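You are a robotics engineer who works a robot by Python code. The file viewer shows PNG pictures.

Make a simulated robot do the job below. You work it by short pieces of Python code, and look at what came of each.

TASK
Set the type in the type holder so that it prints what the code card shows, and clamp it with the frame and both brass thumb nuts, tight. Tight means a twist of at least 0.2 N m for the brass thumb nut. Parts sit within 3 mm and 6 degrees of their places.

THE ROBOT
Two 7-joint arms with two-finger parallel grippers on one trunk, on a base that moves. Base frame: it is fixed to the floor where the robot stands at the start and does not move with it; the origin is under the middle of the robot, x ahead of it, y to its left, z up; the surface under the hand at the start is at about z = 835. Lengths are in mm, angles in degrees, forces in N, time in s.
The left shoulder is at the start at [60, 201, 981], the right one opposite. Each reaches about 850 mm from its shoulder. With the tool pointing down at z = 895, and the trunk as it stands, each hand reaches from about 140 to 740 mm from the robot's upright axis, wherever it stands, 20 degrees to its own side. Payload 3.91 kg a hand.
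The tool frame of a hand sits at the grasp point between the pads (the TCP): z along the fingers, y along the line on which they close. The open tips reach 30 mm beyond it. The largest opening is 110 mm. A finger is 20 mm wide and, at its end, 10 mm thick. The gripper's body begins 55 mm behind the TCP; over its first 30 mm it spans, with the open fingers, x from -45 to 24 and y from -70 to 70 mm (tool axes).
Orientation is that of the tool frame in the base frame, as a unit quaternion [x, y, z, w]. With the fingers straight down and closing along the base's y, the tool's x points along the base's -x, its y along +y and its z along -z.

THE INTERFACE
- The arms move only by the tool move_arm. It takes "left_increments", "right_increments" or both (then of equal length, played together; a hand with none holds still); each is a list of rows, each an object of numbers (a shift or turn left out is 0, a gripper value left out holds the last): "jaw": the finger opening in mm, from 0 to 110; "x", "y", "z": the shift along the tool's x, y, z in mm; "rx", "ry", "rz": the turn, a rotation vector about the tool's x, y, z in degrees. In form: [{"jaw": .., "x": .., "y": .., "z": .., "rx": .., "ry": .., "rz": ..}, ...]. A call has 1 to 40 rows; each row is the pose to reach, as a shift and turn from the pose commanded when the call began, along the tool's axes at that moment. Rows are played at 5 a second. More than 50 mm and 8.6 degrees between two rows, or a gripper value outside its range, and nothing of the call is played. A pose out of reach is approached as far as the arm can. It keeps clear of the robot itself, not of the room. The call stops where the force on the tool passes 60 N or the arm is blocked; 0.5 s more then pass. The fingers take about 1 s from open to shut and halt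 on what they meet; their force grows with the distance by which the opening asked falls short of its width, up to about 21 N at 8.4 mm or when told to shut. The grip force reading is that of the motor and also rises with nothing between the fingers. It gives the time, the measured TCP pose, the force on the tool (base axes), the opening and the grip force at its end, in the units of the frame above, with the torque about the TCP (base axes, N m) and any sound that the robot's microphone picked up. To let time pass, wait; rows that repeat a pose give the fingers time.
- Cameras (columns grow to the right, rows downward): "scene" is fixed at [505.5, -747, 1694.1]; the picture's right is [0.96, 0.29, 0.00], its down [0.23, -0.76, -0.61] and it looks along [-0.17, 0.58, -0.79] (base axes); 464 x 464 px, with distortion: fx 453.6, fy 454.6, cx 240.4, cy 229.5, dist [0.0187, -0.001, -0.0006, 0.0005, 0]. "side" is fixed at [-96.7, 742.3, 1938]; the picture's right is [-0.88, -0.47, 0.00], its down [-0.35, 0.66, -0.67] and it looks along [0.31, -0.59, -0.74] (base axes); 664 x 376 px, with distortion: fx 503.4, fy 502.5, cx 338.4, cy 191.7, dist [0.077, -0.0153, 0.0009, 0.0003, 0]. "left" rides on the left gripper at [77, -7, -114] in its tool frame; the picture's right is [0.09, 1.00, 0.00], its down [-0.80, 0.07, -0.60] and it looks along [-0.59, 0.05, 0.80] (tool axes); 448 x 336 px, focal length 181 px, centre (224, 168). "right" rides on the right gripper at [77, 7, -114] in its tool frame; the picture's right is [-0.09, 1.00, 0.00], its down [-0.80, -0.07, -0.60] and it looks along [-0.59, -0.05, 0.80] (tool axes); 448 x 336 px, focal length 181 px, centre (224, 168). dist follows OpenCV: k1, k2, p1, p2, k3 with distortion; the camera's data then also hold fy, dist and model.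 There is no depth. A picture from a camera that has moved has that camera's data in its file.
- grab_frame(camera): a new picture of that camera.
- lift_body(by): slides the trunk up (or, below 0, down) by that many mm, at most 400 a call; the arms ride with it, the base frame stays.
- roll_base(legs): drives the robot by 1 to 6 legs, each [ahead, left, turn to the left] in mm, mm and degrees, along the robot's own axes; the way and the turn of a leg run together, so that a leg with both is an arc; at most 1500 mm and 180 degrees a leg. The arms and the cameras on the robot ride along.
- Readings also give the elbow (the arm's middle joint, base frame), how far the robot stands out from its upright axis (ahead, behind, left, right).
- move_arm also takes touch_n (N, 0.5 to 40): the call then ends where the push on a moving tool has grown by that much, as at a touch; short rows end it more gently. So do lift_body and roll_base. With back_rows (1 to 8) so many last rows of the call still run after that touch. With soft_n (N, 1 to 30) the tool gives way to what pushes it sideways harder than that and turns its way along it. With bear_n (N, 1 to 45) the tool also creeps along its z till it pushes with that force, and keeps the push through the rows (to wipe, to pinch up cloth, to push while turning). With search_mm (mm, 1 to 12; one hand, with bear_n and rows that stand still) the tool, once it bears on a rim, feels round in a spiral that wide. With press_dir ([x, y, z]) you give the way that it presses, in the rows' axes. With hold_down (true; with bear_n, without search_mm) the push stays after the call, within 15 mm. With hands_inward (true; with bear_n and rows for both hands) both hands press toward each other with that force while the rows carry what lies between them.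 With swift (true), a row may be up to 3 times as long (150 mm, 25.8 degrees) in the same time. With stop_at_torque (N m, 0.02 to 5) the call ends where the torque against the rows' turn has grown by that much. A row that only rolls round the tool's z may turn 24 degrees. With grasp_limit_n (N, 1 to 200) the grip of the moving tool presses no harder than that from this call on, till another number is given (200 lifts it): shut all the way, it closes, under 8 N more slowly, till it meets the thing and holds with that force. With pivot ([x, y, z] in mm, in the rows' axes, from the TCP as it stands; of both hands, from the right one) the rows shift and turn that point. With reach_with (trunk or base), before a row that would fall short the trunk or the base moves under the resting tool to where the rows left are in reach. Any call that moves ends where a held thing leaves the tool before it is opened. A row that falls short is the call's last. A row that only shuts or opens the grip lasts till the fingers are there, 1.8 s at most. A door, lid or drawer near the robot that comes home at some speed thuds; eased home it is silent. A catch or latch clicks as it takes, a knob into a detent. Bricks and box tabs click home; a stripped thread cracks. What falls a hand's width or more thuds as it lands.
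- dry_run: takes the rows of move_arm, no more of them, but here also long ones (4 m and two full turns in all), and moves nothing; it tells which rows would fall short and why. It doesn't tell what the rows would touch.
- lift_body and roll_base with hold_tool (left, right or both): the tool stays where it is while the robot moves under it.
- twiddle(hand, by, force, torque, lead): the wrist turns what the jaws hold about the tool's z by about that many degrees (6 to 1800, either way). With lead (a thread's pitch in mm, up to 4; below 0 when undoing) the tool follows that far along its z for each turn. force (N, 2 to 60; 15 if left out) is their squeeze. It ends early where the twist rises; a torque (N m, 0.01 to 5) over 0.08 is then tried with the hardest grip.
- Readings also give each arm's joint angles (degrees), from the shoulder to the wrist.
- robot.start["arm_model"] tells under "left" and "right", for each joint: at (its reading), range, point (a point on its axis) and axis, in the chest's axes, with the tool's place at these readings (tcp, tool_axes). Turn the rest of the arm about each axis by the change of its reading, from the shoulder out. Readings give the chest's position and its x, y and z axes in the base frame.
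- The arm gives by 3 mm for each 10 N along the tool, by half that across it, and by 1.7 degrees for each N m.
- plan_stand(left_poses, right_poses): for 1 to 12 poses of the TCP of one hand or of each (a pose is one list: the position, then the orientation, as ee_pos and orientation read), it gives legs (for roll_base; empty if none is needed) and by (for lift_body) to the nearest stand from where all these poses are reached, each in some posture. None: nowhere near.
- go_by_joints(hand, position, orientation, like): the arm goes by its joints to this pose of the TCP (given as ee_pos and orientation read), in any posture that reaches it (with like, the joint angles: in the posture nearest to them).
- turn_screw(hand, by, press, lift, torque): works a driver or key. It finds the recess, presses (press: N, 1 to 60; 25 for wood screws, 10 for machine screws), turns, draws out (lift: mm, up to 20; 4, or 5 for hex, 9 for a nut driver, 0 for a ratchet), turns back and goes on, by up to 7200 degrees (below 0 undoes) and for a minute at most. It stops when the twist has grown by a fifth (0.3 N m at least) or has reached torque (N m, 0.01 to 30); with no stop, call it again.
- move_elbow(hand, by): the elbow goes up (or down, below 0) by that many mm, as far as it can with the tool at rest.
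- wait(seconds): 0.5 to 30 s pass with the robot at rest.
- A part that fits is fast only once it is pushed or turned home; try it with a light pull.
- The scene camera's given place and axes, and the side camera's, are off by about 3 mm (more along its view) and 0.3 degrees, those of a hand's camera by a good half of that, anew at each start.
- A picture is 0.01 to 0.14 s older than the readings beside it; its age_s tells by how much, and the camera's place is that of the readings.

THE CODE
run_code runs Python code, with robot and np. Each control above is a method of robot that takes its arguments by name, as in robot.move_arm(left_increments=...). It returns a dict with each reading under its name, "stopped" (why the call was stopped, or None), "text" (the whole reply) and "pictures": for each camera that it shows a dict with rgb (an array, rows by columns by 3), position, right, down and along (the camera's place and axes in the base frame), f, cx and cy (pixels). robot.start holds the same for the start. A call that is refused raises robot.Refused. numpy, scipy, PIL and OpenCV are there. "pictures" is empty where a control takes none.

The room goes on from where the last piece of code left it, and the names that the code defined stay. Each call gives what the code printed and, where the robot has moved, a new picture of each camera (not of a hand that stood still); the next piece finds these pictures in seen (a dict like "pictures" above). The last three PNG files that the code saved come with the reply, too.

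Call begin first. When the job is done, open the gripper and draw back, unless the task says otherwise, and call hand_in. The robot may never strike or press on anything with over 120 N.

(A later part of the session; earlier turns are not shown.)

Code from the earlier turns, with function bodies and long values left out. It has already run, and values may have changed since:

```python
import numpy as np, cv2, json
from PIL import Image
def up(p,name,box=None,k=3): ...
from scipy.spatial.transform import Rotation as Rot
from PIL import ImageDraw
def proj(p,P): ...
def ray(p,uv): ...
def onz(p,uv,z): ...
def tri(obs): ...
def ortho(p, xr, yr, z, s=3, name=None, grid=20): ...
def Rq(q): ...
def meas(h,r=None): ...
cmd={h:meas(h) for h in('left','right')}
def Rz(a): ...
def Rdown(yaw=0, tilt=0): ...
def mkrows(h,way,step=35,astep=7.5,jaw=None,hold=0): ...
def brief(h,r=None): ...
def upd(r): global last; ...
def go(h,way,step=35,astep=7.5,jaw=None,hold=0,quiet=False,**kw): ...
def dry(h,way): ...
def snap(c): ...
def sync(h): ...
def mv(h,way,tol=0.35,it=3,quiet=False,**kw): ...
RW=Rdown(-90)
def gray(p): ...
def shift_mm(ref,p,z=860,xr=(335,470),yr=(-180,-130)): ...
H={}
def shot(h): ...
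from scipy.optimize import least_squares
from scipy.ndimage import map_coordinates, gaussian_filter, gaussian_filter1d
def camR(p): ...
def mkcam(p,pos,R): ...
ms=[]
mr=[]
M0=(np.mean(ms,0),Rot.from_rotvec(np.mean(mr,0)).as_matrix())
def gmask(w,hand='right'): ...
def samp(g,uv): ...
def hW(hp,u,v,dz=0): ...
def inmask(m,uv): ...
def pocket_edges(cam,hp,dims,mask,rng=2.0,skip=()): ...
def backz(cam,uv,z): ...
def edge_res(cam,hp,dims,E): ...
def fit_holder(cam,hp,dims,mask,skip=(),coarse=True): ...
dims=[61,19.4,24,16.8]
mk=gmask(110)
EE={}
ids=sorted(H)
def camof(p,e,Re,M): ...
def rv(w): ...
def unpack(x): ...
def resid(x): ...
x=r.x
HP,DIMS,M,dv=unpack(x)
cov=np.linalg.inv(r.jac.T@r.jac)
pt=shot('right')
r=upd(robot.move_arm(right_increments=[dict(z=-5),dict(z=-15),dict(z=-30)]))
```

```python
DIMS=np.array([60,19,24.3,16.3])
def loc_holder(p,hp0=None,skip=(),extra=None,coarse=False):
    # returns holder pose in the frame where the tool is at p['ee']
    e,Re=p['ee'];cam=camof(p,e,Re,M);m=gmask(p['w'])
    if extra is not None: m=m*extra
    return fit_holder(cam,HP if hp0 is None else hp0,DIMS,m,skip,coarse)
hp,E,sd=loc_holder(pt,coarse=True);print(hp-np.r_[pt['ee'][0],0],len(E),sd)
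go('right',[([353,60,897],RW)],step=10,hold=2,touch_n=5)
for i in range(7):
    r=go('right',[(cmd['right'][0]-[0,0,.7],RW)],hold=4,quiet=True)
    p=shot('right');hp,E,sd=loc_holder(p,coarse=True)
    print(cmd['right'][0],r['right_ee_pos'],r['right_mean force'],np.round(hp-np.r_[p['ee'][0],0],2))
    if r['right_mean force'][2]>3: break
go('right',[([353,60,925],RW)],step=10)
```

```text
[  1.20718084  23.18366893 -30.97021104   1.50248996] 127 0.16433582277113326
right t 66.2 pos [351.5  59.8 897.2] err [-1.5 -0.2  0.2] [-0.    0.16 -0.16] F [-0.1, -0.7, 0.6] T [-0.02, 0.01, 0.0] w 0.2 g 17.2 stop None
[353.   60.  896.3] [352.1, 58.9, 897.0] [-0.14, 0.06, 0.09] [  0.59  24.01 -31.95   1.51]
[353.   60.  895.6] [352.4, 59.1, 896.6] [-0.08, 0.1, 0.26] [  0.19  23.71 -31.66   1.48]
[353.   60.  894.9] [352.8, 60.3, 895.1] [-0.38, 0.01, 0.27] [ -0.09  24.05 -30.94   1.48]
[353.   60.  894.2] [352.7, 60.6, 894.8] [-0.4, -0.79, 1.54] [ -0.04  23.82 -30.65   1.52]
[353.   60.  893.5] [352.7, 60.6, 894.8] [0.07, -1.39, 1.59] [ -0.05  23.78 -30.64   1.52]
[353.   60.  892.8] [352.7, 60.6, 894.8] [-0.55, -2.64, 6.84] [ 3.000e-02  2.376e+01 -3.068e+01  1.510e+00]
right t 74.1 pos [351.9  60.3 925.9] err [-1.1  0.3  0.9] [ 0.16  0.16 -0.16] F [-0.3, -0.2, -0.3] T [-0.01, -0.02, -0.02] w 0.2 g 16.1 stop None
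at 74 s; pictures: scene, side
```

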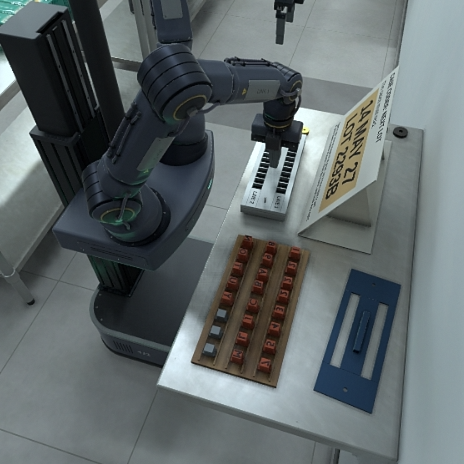

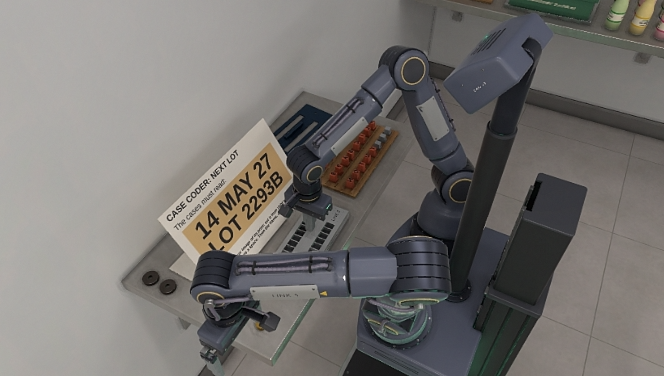

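```python
go('right',[([353,20,945],RW),([400,-200,945],RW)],jaw=110)
TS={}
def cal(p): return camof(p,p['ee'][0],p['ee'][1],M)
k=0
for y in(-205,-240,-275,-310,-345,-380,-415,-450,-485):
    go('right',[([402,y,915],RW)],hold=2,quiet=True);TS[k]=shot('right');k+=1
brief('right')
up(TS[0],'a.png',(130,0,320,150),7)
up(TS[5],'b.png',(130,0,320,150),7)
```

```text
right t 77.0 pos [ 399.6 -199.5  944.4] err [-0.4  0.5 -0.6] [ 0.24 -0.08 -0.  ] F [0.3, 0.6, 0.4] T [0.02, 0.02, 0.0] w 110.1 g 0.0 stop None
right t 83.9 pos [ 403.6 -486.   914.9] err [ 1.6 -1.  -0.1] [ 0.32 -0.16  0.08] F [-0.9, 0.6, -0.1] T [0.01, 0.04, -0.01] w 110.1 g 0.1 stop None
at 84 s; pictures: scene, right, side, a.png, b.png
```

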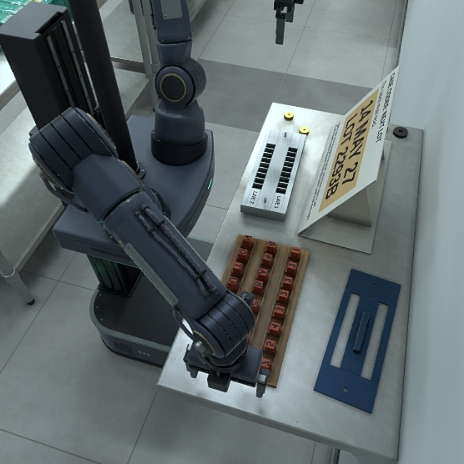

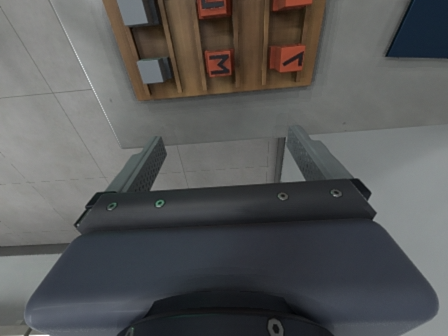

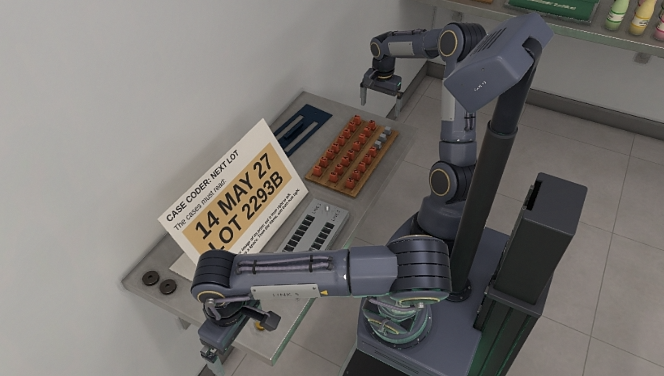

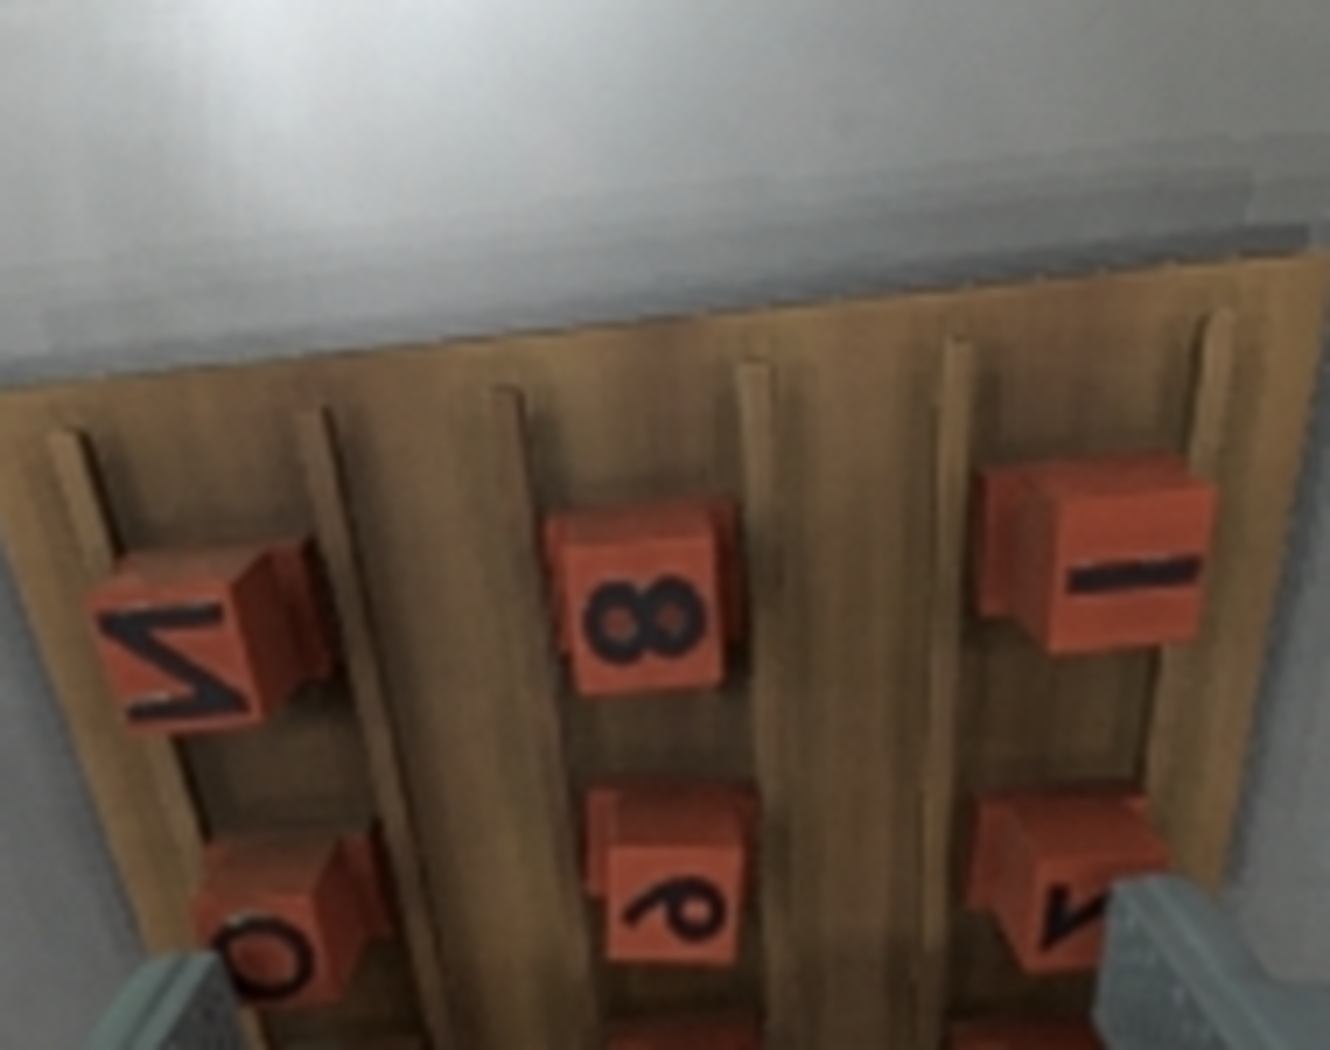

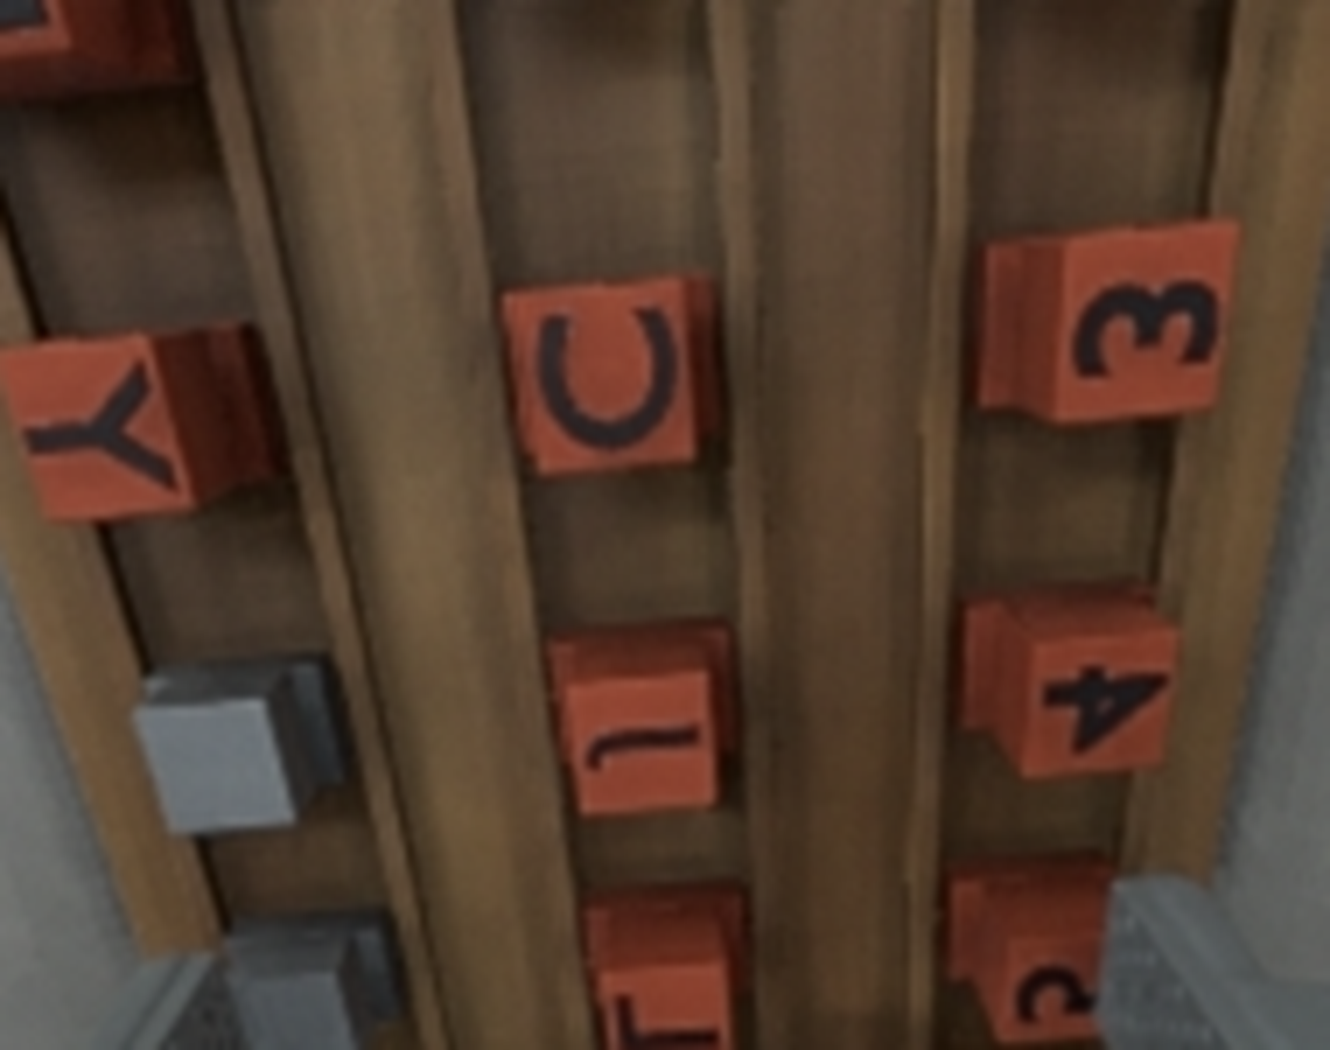

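```python
def orth(cam,xc,yc,z,hw=14,s=4):
    xs=xc+np.arange(hw,-hw-1e-6,-1/s);ys=yc+np.arange(hw,-hw-1e-6,-1/s)
    X,Y=np.meshgrid(xs,ys,indexing='ij');uv=proj(cam,np.stack([X,Y,np.full_like(X,z)],-1))
    return cv2.remap(cam['rgb'],(uv[...,0]-.5).astype(np.float32),(uv[...,1]-.5).astype(np.float32),cv2.INTER_CUBIC),uv
CT={k:cal(p) for k,p in TS.items()}
rows=[('1 2a 2b 2c 3 4 5 7'.split(),457),('8 9 A B C J L M'.split(),402),('N O T U Y _a _b _c'.split(),350)]
ys0={457:[-157,-198,-238,-272,-310,-349,-387,-424],402:[-157,-193,-234,-266,-310,-349,-387,-424],350:[-157,-195,-234,-272,-310,-349,-387,-424]}
mk=gmask(110)
for names,x0 in rows:
    for n,y0 in zip(names,ys0[x0]):
        vs=[k for k in CT if inmask(mk,orth(CT[k],x0,y0,876,10,1)[1]).all()]
        best=[]
        zs=np.arange(864,886,.5)
        for z in zs:
            I=[orth(CT[k],x0,y0,z,10 if n[0]=='_' else 7,3)[0][...,0].astype(float).ravel() for k in vs]
            C=np.corrcoef(I) if len(I)>1 else np.zeros((2,2)); best.append((C.sum()-len(I))/max(1,len(I)*(len(I)-1)))
        print(n,vs,zs[np.argmax(best)],round(max(best),2))
```

```text
1 [0] 864.0 -1.0
2a [1] 864.0 -1.0
2b [2, 3] 878.5 0.75
2c [3, 4] 875.5 0.6
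3 [4, 5] 871.0 0.71
4 [5, 6] 871.5 0.75
5 [6, 7] 872.5 0.82
7 [7, 8] 872.5 0.9
8 [0, 1] 877.5 0.92
9 [0, 1] 878.0 0.92
A [0, 1, 2, 3] 873.5 0.76
B [1, 2, 3, 4] 874.5 0.66
C [2, 3, 4, 5] 874.5 0.54
J [3, 4, 5, 6] 874.0 0.74
L [4, 5, 6, 7] 872.5 0.9
M [5, 6, 7, 8] 873.0 0.81
N [0, 1] 877.5 0.85
O [1, 2] 867.0 0.53
T [2, 3] 879.5 0.68
U [3, 4] 877.0 0.65
Y [4, 5] 871.0 0.87
_a [3, 5, 6] 867.0 0.78
_b [4, 6, 7] 866.5 0.89
_c [5, 7, 8] 867.0 0.88
at 84 s; pictures: none, as the robot has not moved
```

```python
def face_edges(cam,c,size,mask,blank,rng=1.6):
    # c=(x,y,z,yaw); edges of the top face, bright inside
    rgb=cam['rgb'].astype(np.float32); g=rgb[...,2] if blank else rgb[...,0]
    t=np.arange(-rng,rng+.01,.1);out=[]
    for ax,sg in((0,1),(0,-1),(1,1),(1,-1)):
        for off in(-.33,-.11,.11,.33):
            o=np.linspace(-.08,.08,5)+off
            if ax==0: U=sg*(size[0]/2+t)[:,None]+0*o;Vv=size[1]*o+0*t[:,None]
            else: Vv=sg*(size[1]/2+t)[:,None]+0*o;U=size[0]*o+0*t[:,None]
            uv=proj(cam,hW(c,U,Vv))
            if not inmask(mask,uv).all(): continue
            pr=samp(g,uv).mean(1);d=-gaussian_filter1d(pr,2,order=1,mode='nearest');i=np.argmax(d)
            if i<2 or i>len(t)-3 or d[i]<0.8: continue
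            di=0.5*(d[i-1]-d[i+1])/(d[i-1]-2*d[i]+d[i+1]);px=uv[i,2]+di*(uv[i+1,2]-uv[i-1,2])/2
            out.append((px[0],px[1],ax,sg))
    return np.array(out).reshape(-1,4)
def face_res(cam,c,size,E):
    W=backz(cam,E[:,:2],c[2]);cs,sn=np.cos(np.radians(c[3])),np.sin(np.radians(c[3]))
    dx=W[:,0]-c[0];dy=W[:,1]-c[1];u=cs*dx+sn*dy;v=-sn*dx+cs*dy
    return np.where(E[:,2]==0,u-E[:,3]*size[0]/2,v-E[:,3]*size[1]/2)
def face_coarse(cam,c,size,mask,blank,R=6):
    rgb=cam['rgb'].astype(np.float32); g=rgb[...,2] if blank else rgb[...,0]
    o=np.linspace(-.42,.42,9);best=None
    Ui=np.r_[np.full(9,size[0]/2),np.full(9,-size[0]/2),size[0]*o,size[0]*o];Vi=np.r_[size[1]*o,size[1]*o,np.full(9,size[1]/2),np.full(9,-size[1]/2)]
    nu=np.repeat([1,-1,0,0],9);nv=np.repeat([0,0,1,-1],9)
    d=np.arange(-R,R+.01,.5);DU,DV=[a.ravel() for a in np.meshgrid(d,d)]
    for yaw in(-4,0,4):
        cc=[c[0],c[1],c[2],c[3]+yaw]
        sh=np.stack([DU,DV,0*DU],-1)[:,None,:]
        ui=proj(cam,hW(cc,Ui-.7*nu,Vi-.7*nv)[None]+sh);uo=proj(cam,hW(cc,Ui+.7*nu,Vi+.7*nv)[None]+sh)
        f=lambda uv:map_coordinates(g,[uv[...,1]-.5,uv[...,0]-.5],order=1,mode='nearest')
        df=(f(ui)-f(uo))*inmask(mask,uo)
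        sc=(np.sign(df)*np.sqrt(abs(df))).mean(1);i=np.argmax(sc)
        if best is None or sc[i]>best[0]: best=(sc[i],np.array([c[0]+DU[i],c[1]+DV[i],c[2],c[3]+yaw]))
    return best[1]
def fit_face(cam,c,size,mask,blank,R=6):
    c=face_coarse(cam,c,size,mask,blank,R)
    for rng in(1.3,1.0):
        E=face_edges(cam,c,size,mask,blank,rng)
        if len(E)<5: return c,E,9
        r=least_squares(lambda x:face_res(cam,[x[0],x[1],c[2],x[2]],size,E),c[[0,1,3]],loss='soft_l1',f_scale=.2);c[[0,1,3]]=r.x
    return c,E,r.fun.std()
OB=[];PC={}
for names,x0 in rows:
    for n,y0 in zip(names,ys0[x0]):
        bl=n[0]=='_';z=867 if bl else 874.5;res=[]
        for k in CT:
            if not inmask(mk,orth(CT[k],x0,y0,z,10,1)[1]).all(): continue
            c,E,sd=fit_face(CT[k],[x0,y0,z,0],(17,16),mk,bl)
            res.append(c);OB.append((n,k,E))
        PC[n]=np.median(res,0);print(n,np.round(res,1).tolist())
```

```text
1 [[458.7, -161.4, 874.5, 0.4]]
2a [[459.1, -202.5, 874.5, -1.8]]
2b [[459.2, -243.3, 874.5, 2.3], [458.1, -242.5, 874.5, 1.7]]
2c [[457.4, -275.9, 874.5, 0.3], [459.3, -275.3, 874.5, 0.3]]
3 [[459.1, -313.1, 874.5, 1.1], [457.8, -314.1, 874.5, 0.1]]
4 [[457.6, -351.7, 874.5, 0.1], [459.2, -352.3, 874.5, 0.2]]
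5 [[459.1, -390.0, 874.5, 0.8], [458.3, -390.5, 874.5, 0.1]]
7 [[458.3, -428.1, 874.5, 0.5], [459.0, -428.4, 874.5, 0.3]]
8 [[403.7, -161.2, 874.5, -0.4], [403.2, -160.7, 874.5, -0.5]]
9 [[404.1, -196.9, 874.5, -6.9], [403.6, -196.3, 874.5, -6.7]]
A [[403.4, -237.4, 874.5, 0.3], [402.7, -236.7, 874.5, 0.7], [404.0, -238.4, 874.5, 0.7], [401.9, -237.5, 874.5, -0.5]]
B [[401.3, -268.6, 874.5, -0.6], [402.6, -269.8, 874.5, -0.7], [401.0, -269.2, 874.5, 0.0], [403.0, -268.7, 874.5, -0.8]]
C [[403.7, -314.2, 874.5, 0.2], [402.2, -313.8, 874.5, -0.4], [404.1, -313.0, 874.5, -0.2], [402.9, -313.8, 874.5, -0.8]]
J [[402.0, -351.9, 874.5, -1.1], [403.9, -351.0, 874.5, 0.4], [403.1, -351.6, 874.5, 0.7], [404.3, -352.1, 874.5, 0.0]]
L [[403.8, -389.0, 874.5, -0.1], [402.9, -389.3, 874.5, 0.4], [404.2, -390.0, 874.5, 0.8], [403.3, -390.2, 874.5, 0.8]]
M [[403.7, -421.5, 874.5, 2.4], [404.9, -422.0, 874.5, 3.8], [404.3, -426.9, 874.5, -0.5], [404.9, -426.8, 874.5, -0.2]]
N [[348.5, -157.3, 874.5, -0.3], [348.0, -160.3, 874.5, -0.7]]
O [[347.7, -198.5, 874.5, 0.4], [349.4, -200.2, 874.5, -0.4]]
T [[349.3, -238.2, 874.5, 0.0], [347.3, -237.2, 874.5, -0.1]]
U [[347.0, -275.4, 874.5, -0.5], [349.3, -274.7, 874.5, -0.4]]
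Y [[349.2, -312.7, 874.5, 0.1], [348.6, -313.5, 874.5, -0.3]]
_a [[346.3, -352.9, 867.0, -0.7], [348.0, -351.8, 867.0, -0.3], [349.2, -352.1, 867.0, -0.4]]
_b [[348.2, -389.9, 867.0, 1.2], [349.0, -390.3, 867.0, 0.2], [348.1, -390.2, 867.0, -0.3]]
_c [[347.4, -427.8, 867.0, -0.2], [347.9, -428.5, 867.0, 0.1], [348.3, -428.2, 867.0, -0.3]]
at 84 s; pictures: none, as the robot has not moved
```

```python
PC['N']=np.array([348,-160.3,874.5,-.5]);PC['M']=np.array([404.5,-426.9,874.5,0])
names_=list(PC);ks=sorted(CT)
OB=[]
for n in names_:
    for k in ks:
        if inmask(mk,orth(CT[k],*PC[n][:3],10,1)[1]).all():
            c,E,sd=fit_face(CT[k],PC[n],(17,16),mk,n[0]=='_',2);OB.append((n,k,E))
def un2(x):
    return x[:2],x[2:4],x[4:4+72].reshape(24,3),x[76:].reshape(-1,6)
def cams2(dv): return {k:camof(TS[k],TS[k]['ee'][0]+d[:3],rv(d[3:])@TS[k]['ee'][1],M) for k,d in zip(ks,dv)}
def res2(x):
    size,zz,pp,dv=un2(x);C=cams2(dv);out=[(dv/[.7,.7,.7,.1,.1,.1]).ravel()]
    for n,k,E in OB:
        q=pp[names_.index(n)];out.append(face_res(C[k],[q[0],q[1],zz[int(n[0]=='_')],q[2]],size,E)/.3)
    return np.concatenate(out)
x=np.r_[17,16,874.5,867,np.array([PC[n][[0,1,3]] for n in names_]).ravel(),np.zeros(6*len(ks))]
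r=least_squares(res2,x,loss='soft_l1');size,zz,pp,dv=un2(r.x);print(size,zz,np.round(dv,1),r.fun.std())
for n,q in zip(names_,pp): PC[n]=np.array([q[0],q[1],zz[int(n[0]=='_')],q[2]]);print(n,np.round(PC[n],1))
C2=cams2(dv)
def overlay(cam,lines,box,k,name):
    im=Image.fromarray(cam['rgb']).crop(box);im=im.resize((im.width*k,im.height*k),Image.LANCZOS);D=ImageDraw.Draw(im)
    for L,col in lines:
        uv=(proj(cam,np.array(L))-box[:2])*k;D.line([tuple(a) for a in uv],fill=col,width=1)
    im.save(name)
def rect(c,a,b,dz=0): return hW(c,np.array([1,1,-1,-1,1])*a/2,np.array([1,-1,-1,1,1])*b/2,dz)
def model(c,zs,zb,foot=(23,15.5)):
    return [(rect(c,*size),(0,255,0)),(rect(c,*size,zs-c[2]),(0,255,255)),(rect(c,*foot,zs-c[2]),(255,255,0)),(rect(c,*foot,zb-c[2]),(255,0,255))]
L=[]
for n in('3','4','5','C','J','L','Y','_a','_b'): L+=model(PC[n],851,841)
overlay(C2[5],L,(130,0,320,150),7,'a.png')
```

```text
[17.14729027 16.02979268] [873.99139726 867.74546139] [[ 0.3 -0.3 -0.6  0.  -0.1 -0. ]
 [ 1.  -0.8 -0.6  0.  -0.  -0. ]
 [-0.3  1.   0.5  0.1 -0.   0. ]
 [ 1.3 -0.1 -0.8  0.  -0.1 -0. ]
 [-0.6 -0.7 -0.2  0.1 -0.   0.1]
 [ 0.4  0.1  0.9 -0.  -0.   0. ]
 [-1.   0.3  0.4  0.   0.  -0. ]
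 [-0.1  0.4  0.4 -0.   0.  -0. ]
 [-0.6  0.1 -0.1  0.   0.   0.1]] 0.6928852868403161
1 [ 4.592e+02 -1.618e+02  8.740e+02  3.000e-01]
2a [ 460.1 -203.4  874.    -2. ]
2b [ 459.3 -242.6  874.     2. ]
2c [ 4.588e+02 -2.759e+02  8.740e+02  4.000e-01]
3 [ 4.587e+02 -3.140e+02  8.740e+02  6.000e-01]
4 [ 4.585e+02 -3.520e+02  8.740e+02  2.000e-01]
5 [ 4.584e+02 -3.901e+02  8.740e+02  5.000e-01]
7 [ 4.585e+02 -4.281e+02  8.740e+02  5.000e-01]
8 [ 4.040e+02 -1.615e+02  8.740e+02 -4.000e-01]
9 [ 404.6 -197.2  874.    -7.1]
A [ 4.037e+02 -2.376e+02  8.740e+02  6.000e-01]
B [ 4.023e+02 -2.693e+02  8.740e+02 -5.000e-01]
C [ 4.035e+02 -3.138e+02  8.740e+02 -1.000e-01]
J [ 4.033e+02 -3.518e+02  8.740e+02  1.000e-01]
L [ 4.032e+02 -3.900e+02  8.740e+02  6.000e-01]
M [ 4.041e+02 -4.268e+02  8.740e+02 -4.000e-01]
N [ 3.489e+02 -1.611e+02  8.740e+02 -6.000e-01]
O [ 3.488e+02 -1.992e+02  8.740e+02 -2.000e-01]
T [ 3.487e+02 -2.374e+02  8.740e+02 -1.000e-01]
U [ 3.485e+02 -2.754e+02  8.740e+02 -4.000e-01]
Y [ 3.484e+02 -3.135e+02  8.740e+02 -1.000e-01]
_a [ 3.483e+02 -3.518e+02  8.677e+02 -4.000e-01]
_b [ 3.481e+02 -3.898e+02  8.677e+02  2.000e-01]
_c [ 3.479e+02 -4.280e+02  8.677e+02 -1.000e-01]
at 84 s; pictures: a.png
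```

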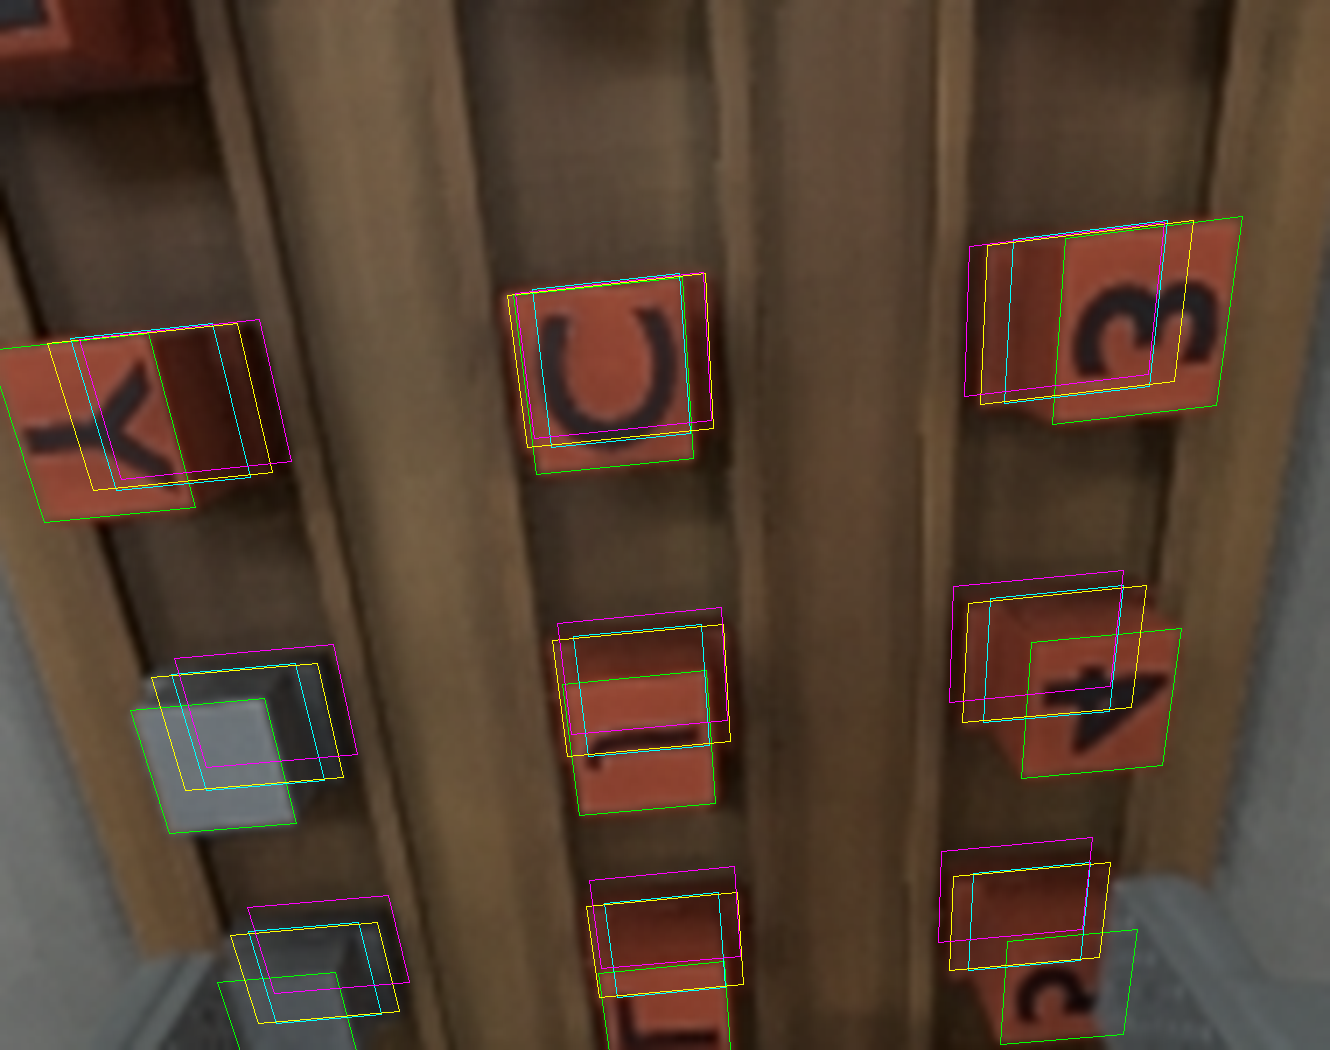

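```python
np.set_printoptions(suppress=True,precision=2,linewidth=160)
SIZE=np.array([17.1,16.0]);TIP=30.65
def vis_sync(h,p):
    pass
def hover_piece(n,via=True,dy=1.0):
    c=PC[n];R=Rdown(-90+c[3]);pc=cmd['right'][0]
    way=[]
    if via and np.linalg.norm(pc[:2]-c[:2])>5: way=[([pc[0],pc[1],max(pc[2],935)],None),([c[0],c[1]+dy,935],R)]
    way.append(([c[0],c[1]+dy,913],R))
    go('right',way,jaw=36,hold=2,quiet=True)
    for it in range(4):
        p=shot('right');cam=cal(p)
        f,E,sd=fit_face(cam,c,SIZE,gmask(p['w']),n[0]=='_',4)
        d=f[:2]+[0,dy]-p['ee'][0][:2]
        print(' hover',n,'face',f,len(E),round(sd,2),'d',d)
        if np.linalg.norm(d)<0.7: break
        go('right',[(cmd['right'][0]+np.r_[d,0],None)],hold=2,quiet=True)
    return p,f
sync('right');cmd['right']=(cmd['right'][0],cmd['right'][1])
p,f=hover_piece('1')
brief('right')
overlay(cal(p),model(f,852,841,(24,16)),(170,70,290,190),9,'a.png')
```

```text
hover 1 face [ 459.46 -163.    873.99    0.17] 13 0.16 d [-0.44 -1.7 ]
 hover 1 face [ 457.78 -160.32  873.99    0.19] 13 0.11 d [0.08 0.88]
 hover 1 face [ 458.85 -160.    873.99    0.57] 14 0.17 d [ 0.45 -0.1 ]
right t 88.2 pos [ 458.4 -158.9  909. ] err [-0.5  2.7 -4. ] [-0.32  0.16 -0.29] F [-0.1, -0.1, -0.3] T [0.01, 0.0, 0.01] w 36.2 g 0.1 stop None
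at 88 s; pictures: scene, right, side, a.png
```

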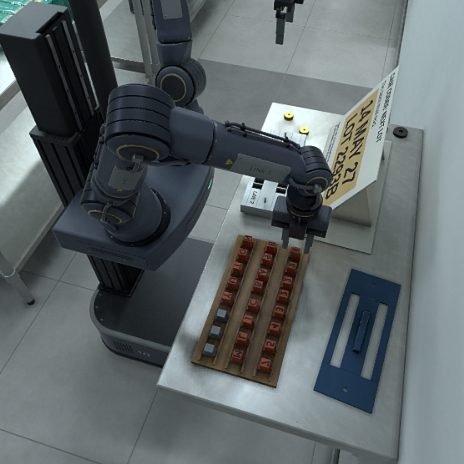

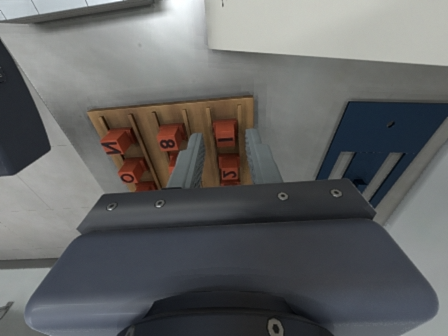

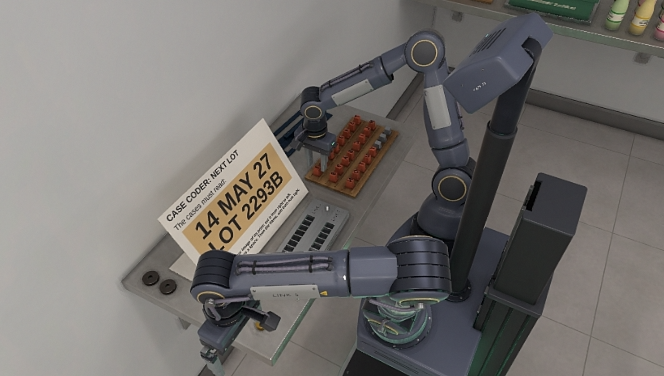

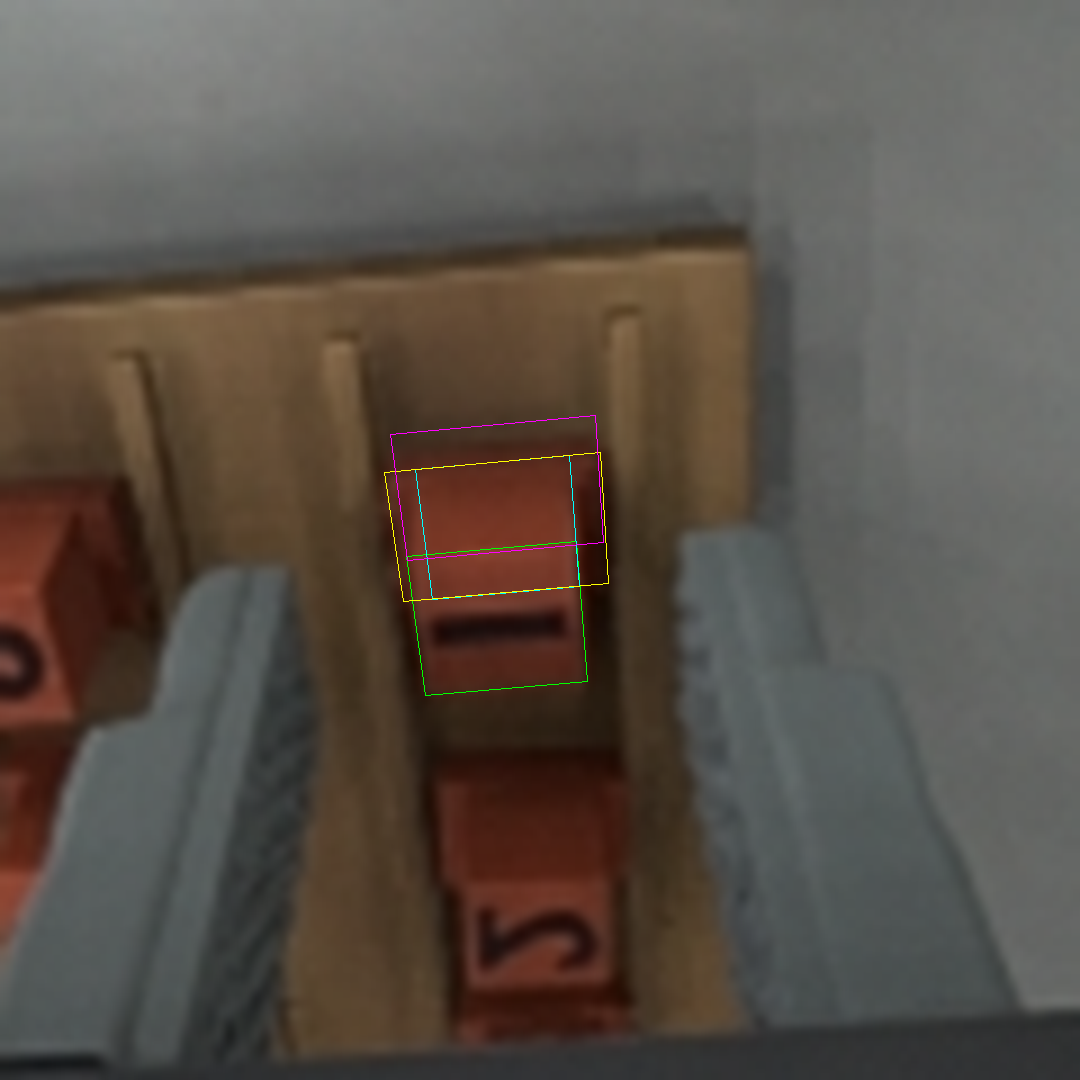

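```python
def blend(h,gp=1.0,gr=0.3):
    p,R=cmd[h];pm,Rm=meas(h)
    cmd[h]=(p+gp*(pm-p),Rot.from_rotvec(gr*Rot.from_matrix(Rm@R.T).as_rotvec()).as_matrix()@R)
cmd['right']=(np.r_[cmd['right'][0][:2],909.8],cmd['right'][1])
pc=cmd['right'][0].copy()
go('right',[([pc[0],pc[1],887],None)],step=6,hold=1,touch_n=5)
p1=shot('right')
go('right',[(cmd['right'][0],None)],jaw=0,hold=3,grasp_limit_n=15)
p2=shot('right')
go('right',[(cmd['right'][0]+[0,0,12],None)],step=4)
go('right',[([pc[0],pc[1],940],None)],step=15,hold=1)
p3=shot('right')
def strip(ps,box,k,name):
    ims=[Image.fromarray(p['rgb']).crop(box).resize(((box[2]-box[0])*k,(box[3]-box[1])*k),Image.LANCZOS) for p in ps]
    W=Image.new('RGB',(sum(i.width for i in ims),ims[0].height))
    for j,i in enumerate(ims): W.paste(i,(j*i.width,0))
    W.save(name)
strip([p1,p2,p3],(195,100,255,190),8,'a.png')
```

```text
right t 89.5 pos [ 457.5 -160.3  888.3] err [-1.4  1.3  1.3] [-0.32  0.16 -0.29] F [0.2, -0.1, 1.2] T [0.01, 0.01, -0.01] w 36.2 g 0.1 stop None
right t 91.3 pos [ 458.1 -159.3  888.7] err [-0.8  2.3  1.7] [-0.49  0.32 -0.13] F [-0.2, -0.7, 3.5] T [0.0, 0.06, 0.04] w 16.2 g 12.7 stop None
right t 92.3 pos [ 456.9 -160.7  899.2] err [-2.   0.9  0.2] [-0.41  0.4  -0.13] F [0.3, 0.2, -0.3] T [-0.03, 0.0, 0.01] w 16.2 g 12.5 stop None
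right t 93.5 pos [ 459.9 -160.6  941.3] err [1.  1.  1.3] [-0.57  0.24 -0.29] F [-0.3, -0.9, 0.2] T [-0.01, -0.02, -0.01] w 16.2 g 12.8 stop None
at 93 s; pictures: scene, right, side, a.png
```

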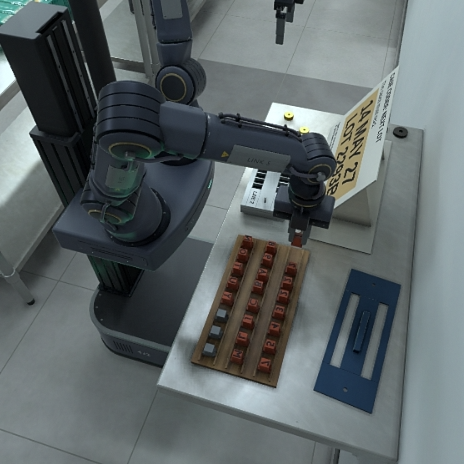

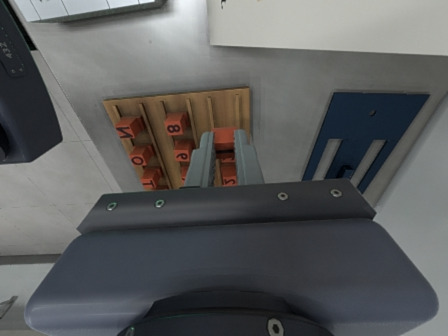

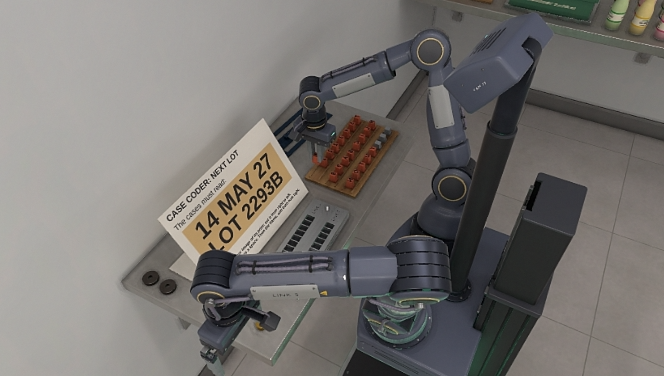

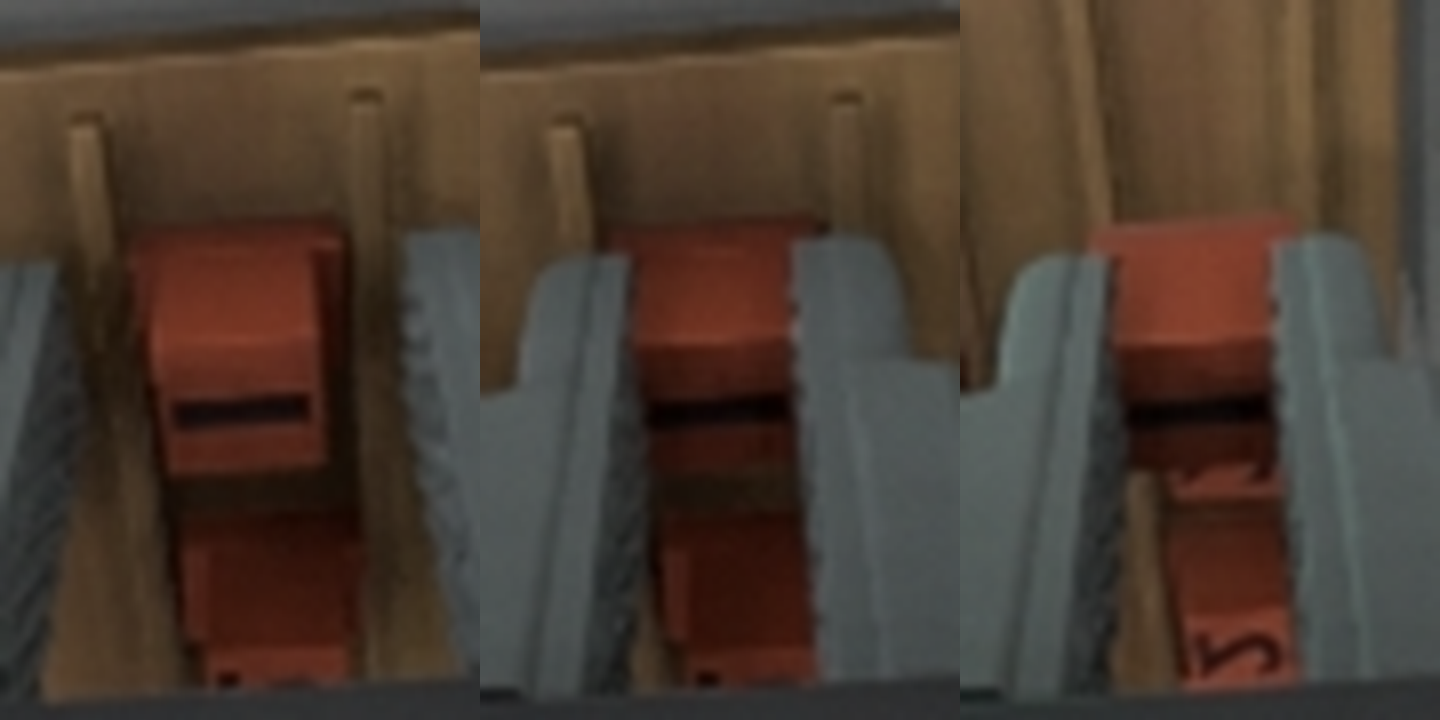

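```python
RH=Rdown(-90+1.5)
blend('right',0.7,0.5)
go('right',[([400,-90,945],RH),([355,10,945],RH),([355,10,925],RH)],hold=2)
def relocalize(skip=(),coarse=True,verbose=True):
    # set the bookkept position to the true one in the holder's frame HP
    p=shot('right');e,Re=p['ee']
    hp,E,sd=loc_holder(p,HP,skip,HELDMASK,coarse)
    d=e-hp[:3]; true=HP[:3]+Rz(HP[3]-hp[3])@d
    if verbose: print('  loc',true,'meas',e,'cmd',cmd['right'][0],'yaw',round(hp[3],2),len(E),round(sd,2))
    p['true']=true;p['hp']=hp;p['nE']=len(E);p['sd']=sd
    cmd['right']=(true,cmd['right'][1]);return p
HELDMASK=np.ones((336,448),np.uint8);HELDMASK[124:,208:242]=0
p=relocalize()
go('right',[([355,10,915],None)],hold=2)
p=relocalize()
r=go('right',[([355,10,900],None)],step=1,touch_n=3)
p4=relocalize()
r=upd(robot.wait(seconds=0.6)); print(r['right_mean force'])
strip([p,p4],(180,90,270,170),8,'a.png')
```

```text
right t 96.2 pos [350.5   9.2 925.7] err [-4.5 -0.8  0.7] [ 0.16  0.16 -0.04] F [-0.3, 0.0, -0.4] T [-0.02, 0.0, -0.01] w 16.2 g 12.7 stop None
  loc [351.2    9.96 925.94] meas [350.5   9.2 925.7] cmd [355.  10. 925.] yaw 1.36 123 0.15
right t 96.9 pos [355.1   9.2 913.6] err [ 0.1 -0.8 -1.4] [ 0.16  0.16 -0.04] F [-0.6, 0.5, -1.4] T [-0.01, 0.0, -0.02] w 16.2 g 12.6 stop None
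  loc [355.12   9.4  914.36] meas [355.1   9.2 913.6] cmd [355.  10. 915.] yaw 1.37 118 0.16
right t 99.1 pos [356.5  10.5 908.7] err [1.5 0.5 8.7] [0.16 0.16 0.12] F [-1.2, 0.1, 1.1] T [0.02, 0.01, 0.0] w 16.2 g 12.5 stop stopped in row 8 (right hand): the force on the tool changed by as much as was asked; the commanded pose now lies on the row's line, as far along as the tool got
  loc [356.97  10.34 908.78] meas [356.5  10.5 908.7] cmd [356.5  10.5 908.7] yaw 1.49 116 0.16
[-0.53, 0.62, 1.23]
at 100 s; pictures: scene, right, side, a.png
```

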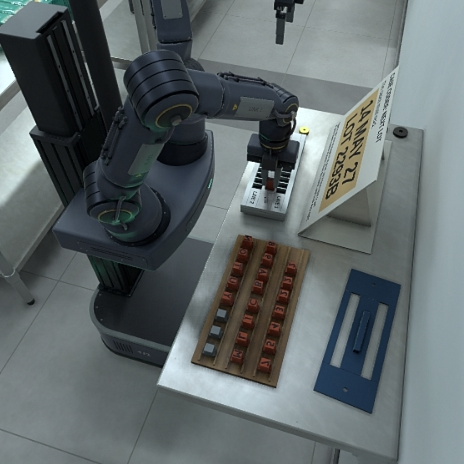

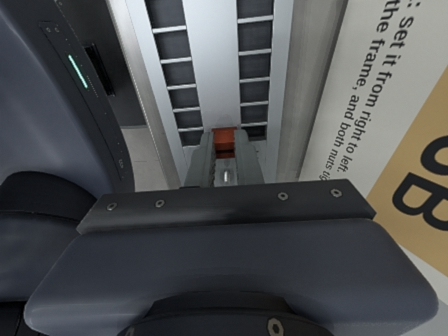

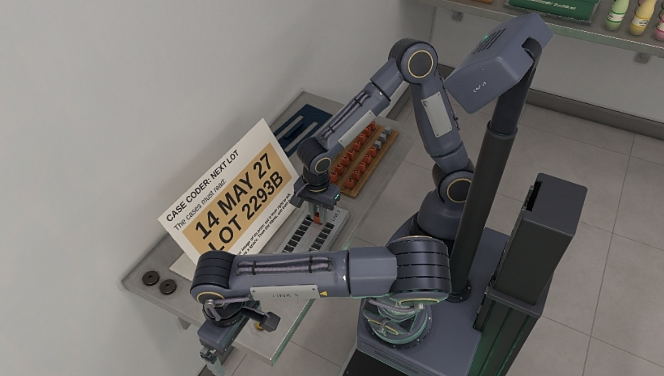

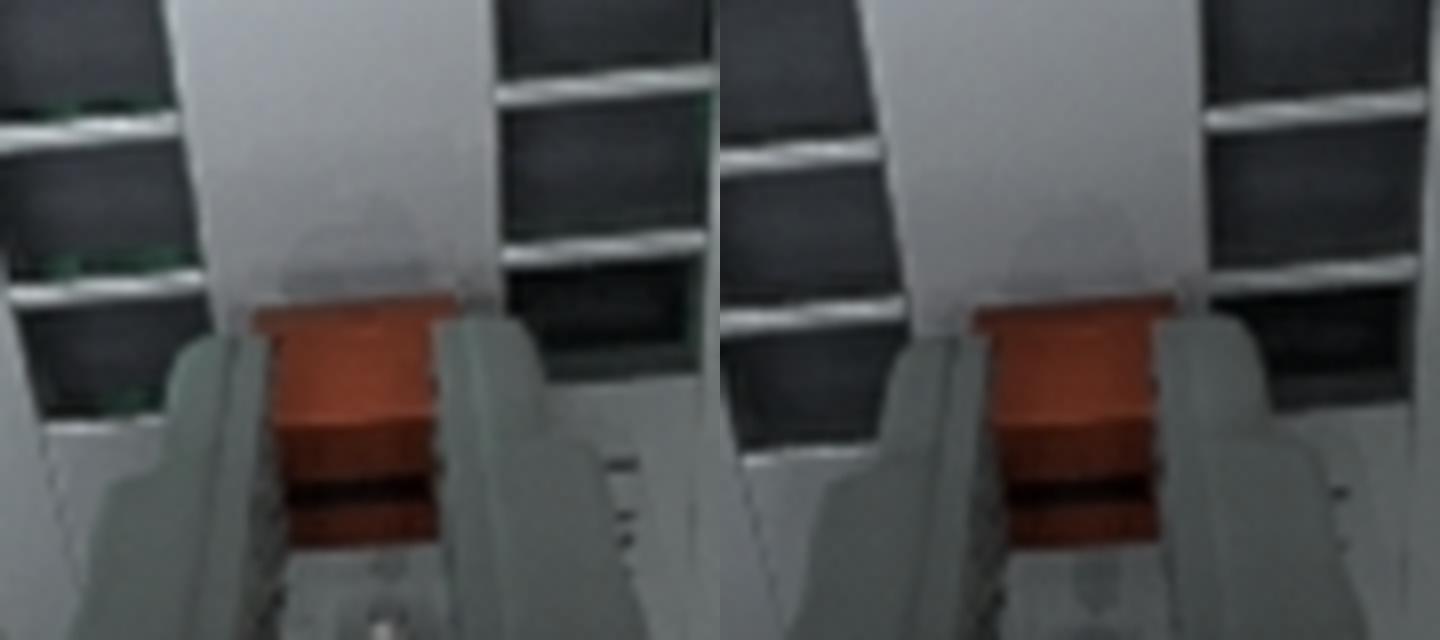

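```python
def rel(d,n=1,hold=2,**kw):
    return go('right',[(cmd['right'][0]+np.array(d,float),None)],step=max(1e-3,np.linalg.norm(d)/n+1e-6),hold=hold,quiet=True,**kw)
def test(d,**kw):
    a=cmd['right'][0].copy();r=rel(d,**kw);p=relocalize(coarse=False,verbose=False)
    print(d,kw,'moved',p['true']-a,'err',p['true']-a-d,r['right_orientation'],round(p['hp'][3],2));return p
rel([0,0,8]);p=relocalize()
for d,kw in [([0,0,0],{}),([0,0,-5],dict(n=5)),([0,0,5],dict(n=5)),([0,0,-5],dict(n=5,touch_n=3)),([0,0,5],dict(n=1)),([1,0,0],{}),([-1,0,0],{}),([-1,0,0],{}),([0,1,0],{}),([0,-1,0],{}),([0,-1,0],{}),([0,0,-5],dict(n=5)),([0,0,5],dict(n=1)),([0,0,-2],{}),([0,0,-2],{}),([0,0,4],{}),([.4,0,0],{}),([.4,0,0],{}),([0,.4,0],{}),([0,.4,0],{})]:
    test(np.array(d),**kw)
```

```text
loc [357.08   9.47 917.25] meas [356.7   9.1 916.7] cmd [356.97  10.34 916.78] yaw 1.37 119 0.17
[0 0 0] {} moved [-0.27  0.12 -0.12] err [-0.27  0.12 -0.12] [0.698, 0.716, 0.0, -0.002] 1.37
[ 0  0 -5] {'n': 5} moved [-0.38 -0.   -5.84] err [-0.38 -0.   -0.84] [0.698, 0.716, 0.0, -0.002] 1.35
[0 0 5] {'n': 5} moved [0.13 0.81 4.87] err [ 0.13  0.81 -0.13] [0.698, 0.716, 0.0, -0.002] 1.36
[ 0  0 -5] {'n': 5, 'touch_n': 3} moved [ 0.72  0.32 -4.86] err [0.72 0.32 0.14] [0.698, 0.716, 0.0, -0.002] 1.36
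[0 0 5] {'n': 1} moved [-0.63 -0.8   5.58] err [-0.63 -0.8   0.58] [0.698, 0.716, 0.0, -0.002] 1.33
[1 0 0] {} moved [ 1.27 -0.18  0.15] err [ 0.27 -0.18  0.15] [0.698, 0.716, 0.0, -0.002] 1.36
[-1  0  0] {} moved [-0.94  0.24 -0.72] err [ 0.06  0.24 -0.72] [0.698, 0.716, 0.0, -0.002] 1.37
[-1  0  0] {} moved [-0.97  0.22  0.43] err [0.03 0.22 0.43] [0.698, 0.716, 0.0, -0.002] 1.37
[0 1 0] {} moved [ 0.04  0.56 -0.73] err [ 0.04 -0.44 -0.73] [0.698, 0.716, 0.0, -0.002] 1.38
[ 0 -1  0] {} moved [ 0.36 -0.56  0.4 ] err [0.36 0.44 0.4 ] [0.698, 0.716, 0.0, -0.002] 1.37
[ 0 -1  0] {} moved [-0.29 -1.22 -0.15] err [-0.29 -0.22 -0.15] [0.698, 0.716, 0.0, -0.002] 1.38
[ 0  0 -5] {'n': 5} moved [ 0.4  -0.45 -4.55] err [ 0.4  -0.45  0.45] [0.698, 0.716, 0.0, -0.002] 1.38
[0 0 5] {'n': 1} moved [0.27 0.74 5.04] err [0.27 0.74 0.04] [0.698, 0.716, 0.0, -0.002] 1.36
[ 0  0 -2] {} moved [ 0.29 -0.45 -1.93] err [ 0.29 -0.45  0.07] [0.698, 0.716, 0.0, -0.002] 1.35
[ 0  0 -2] {} moved [-1.03  0.19 -1.7 ] err [-1.03  0.19  0.3 ] [0.698, 0.716, 0.0, -0.002] 1.34
[0 0 4] {} moved [ 0.4  -0.46  3.61] err [ 0.4  -0.46 -0.39] [0.698, 0.716, 0.0, -0.002] 1.34
[0.4 0.  0. ] {} moved [0.91 0.07 0.46] err [0.51 0.07 0.46] [0.698, 0.716, 0.0, -0.002] 1.33
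[0.4 0.  0. ] {} moved [ 0.02  0.43 -0.75] err [-0.38  0.43 -0.75] [0.698, 0.716, 0.0, -0.002] 1.36
[0.  0.4 0. ] {} moved [-0.   -0.04  0.07] err [-0.   -0.44  0.07] [0.698, 0.716, 0.0, -0.002] 1.35
[0.  0.4 0. ] {} moved [0.   0.53 0.36] err [0.   0.13 0.36] [0.698, 0.716, 0.0, -0.002] 1.36
at 118 s; pictures: scene, right, side
```

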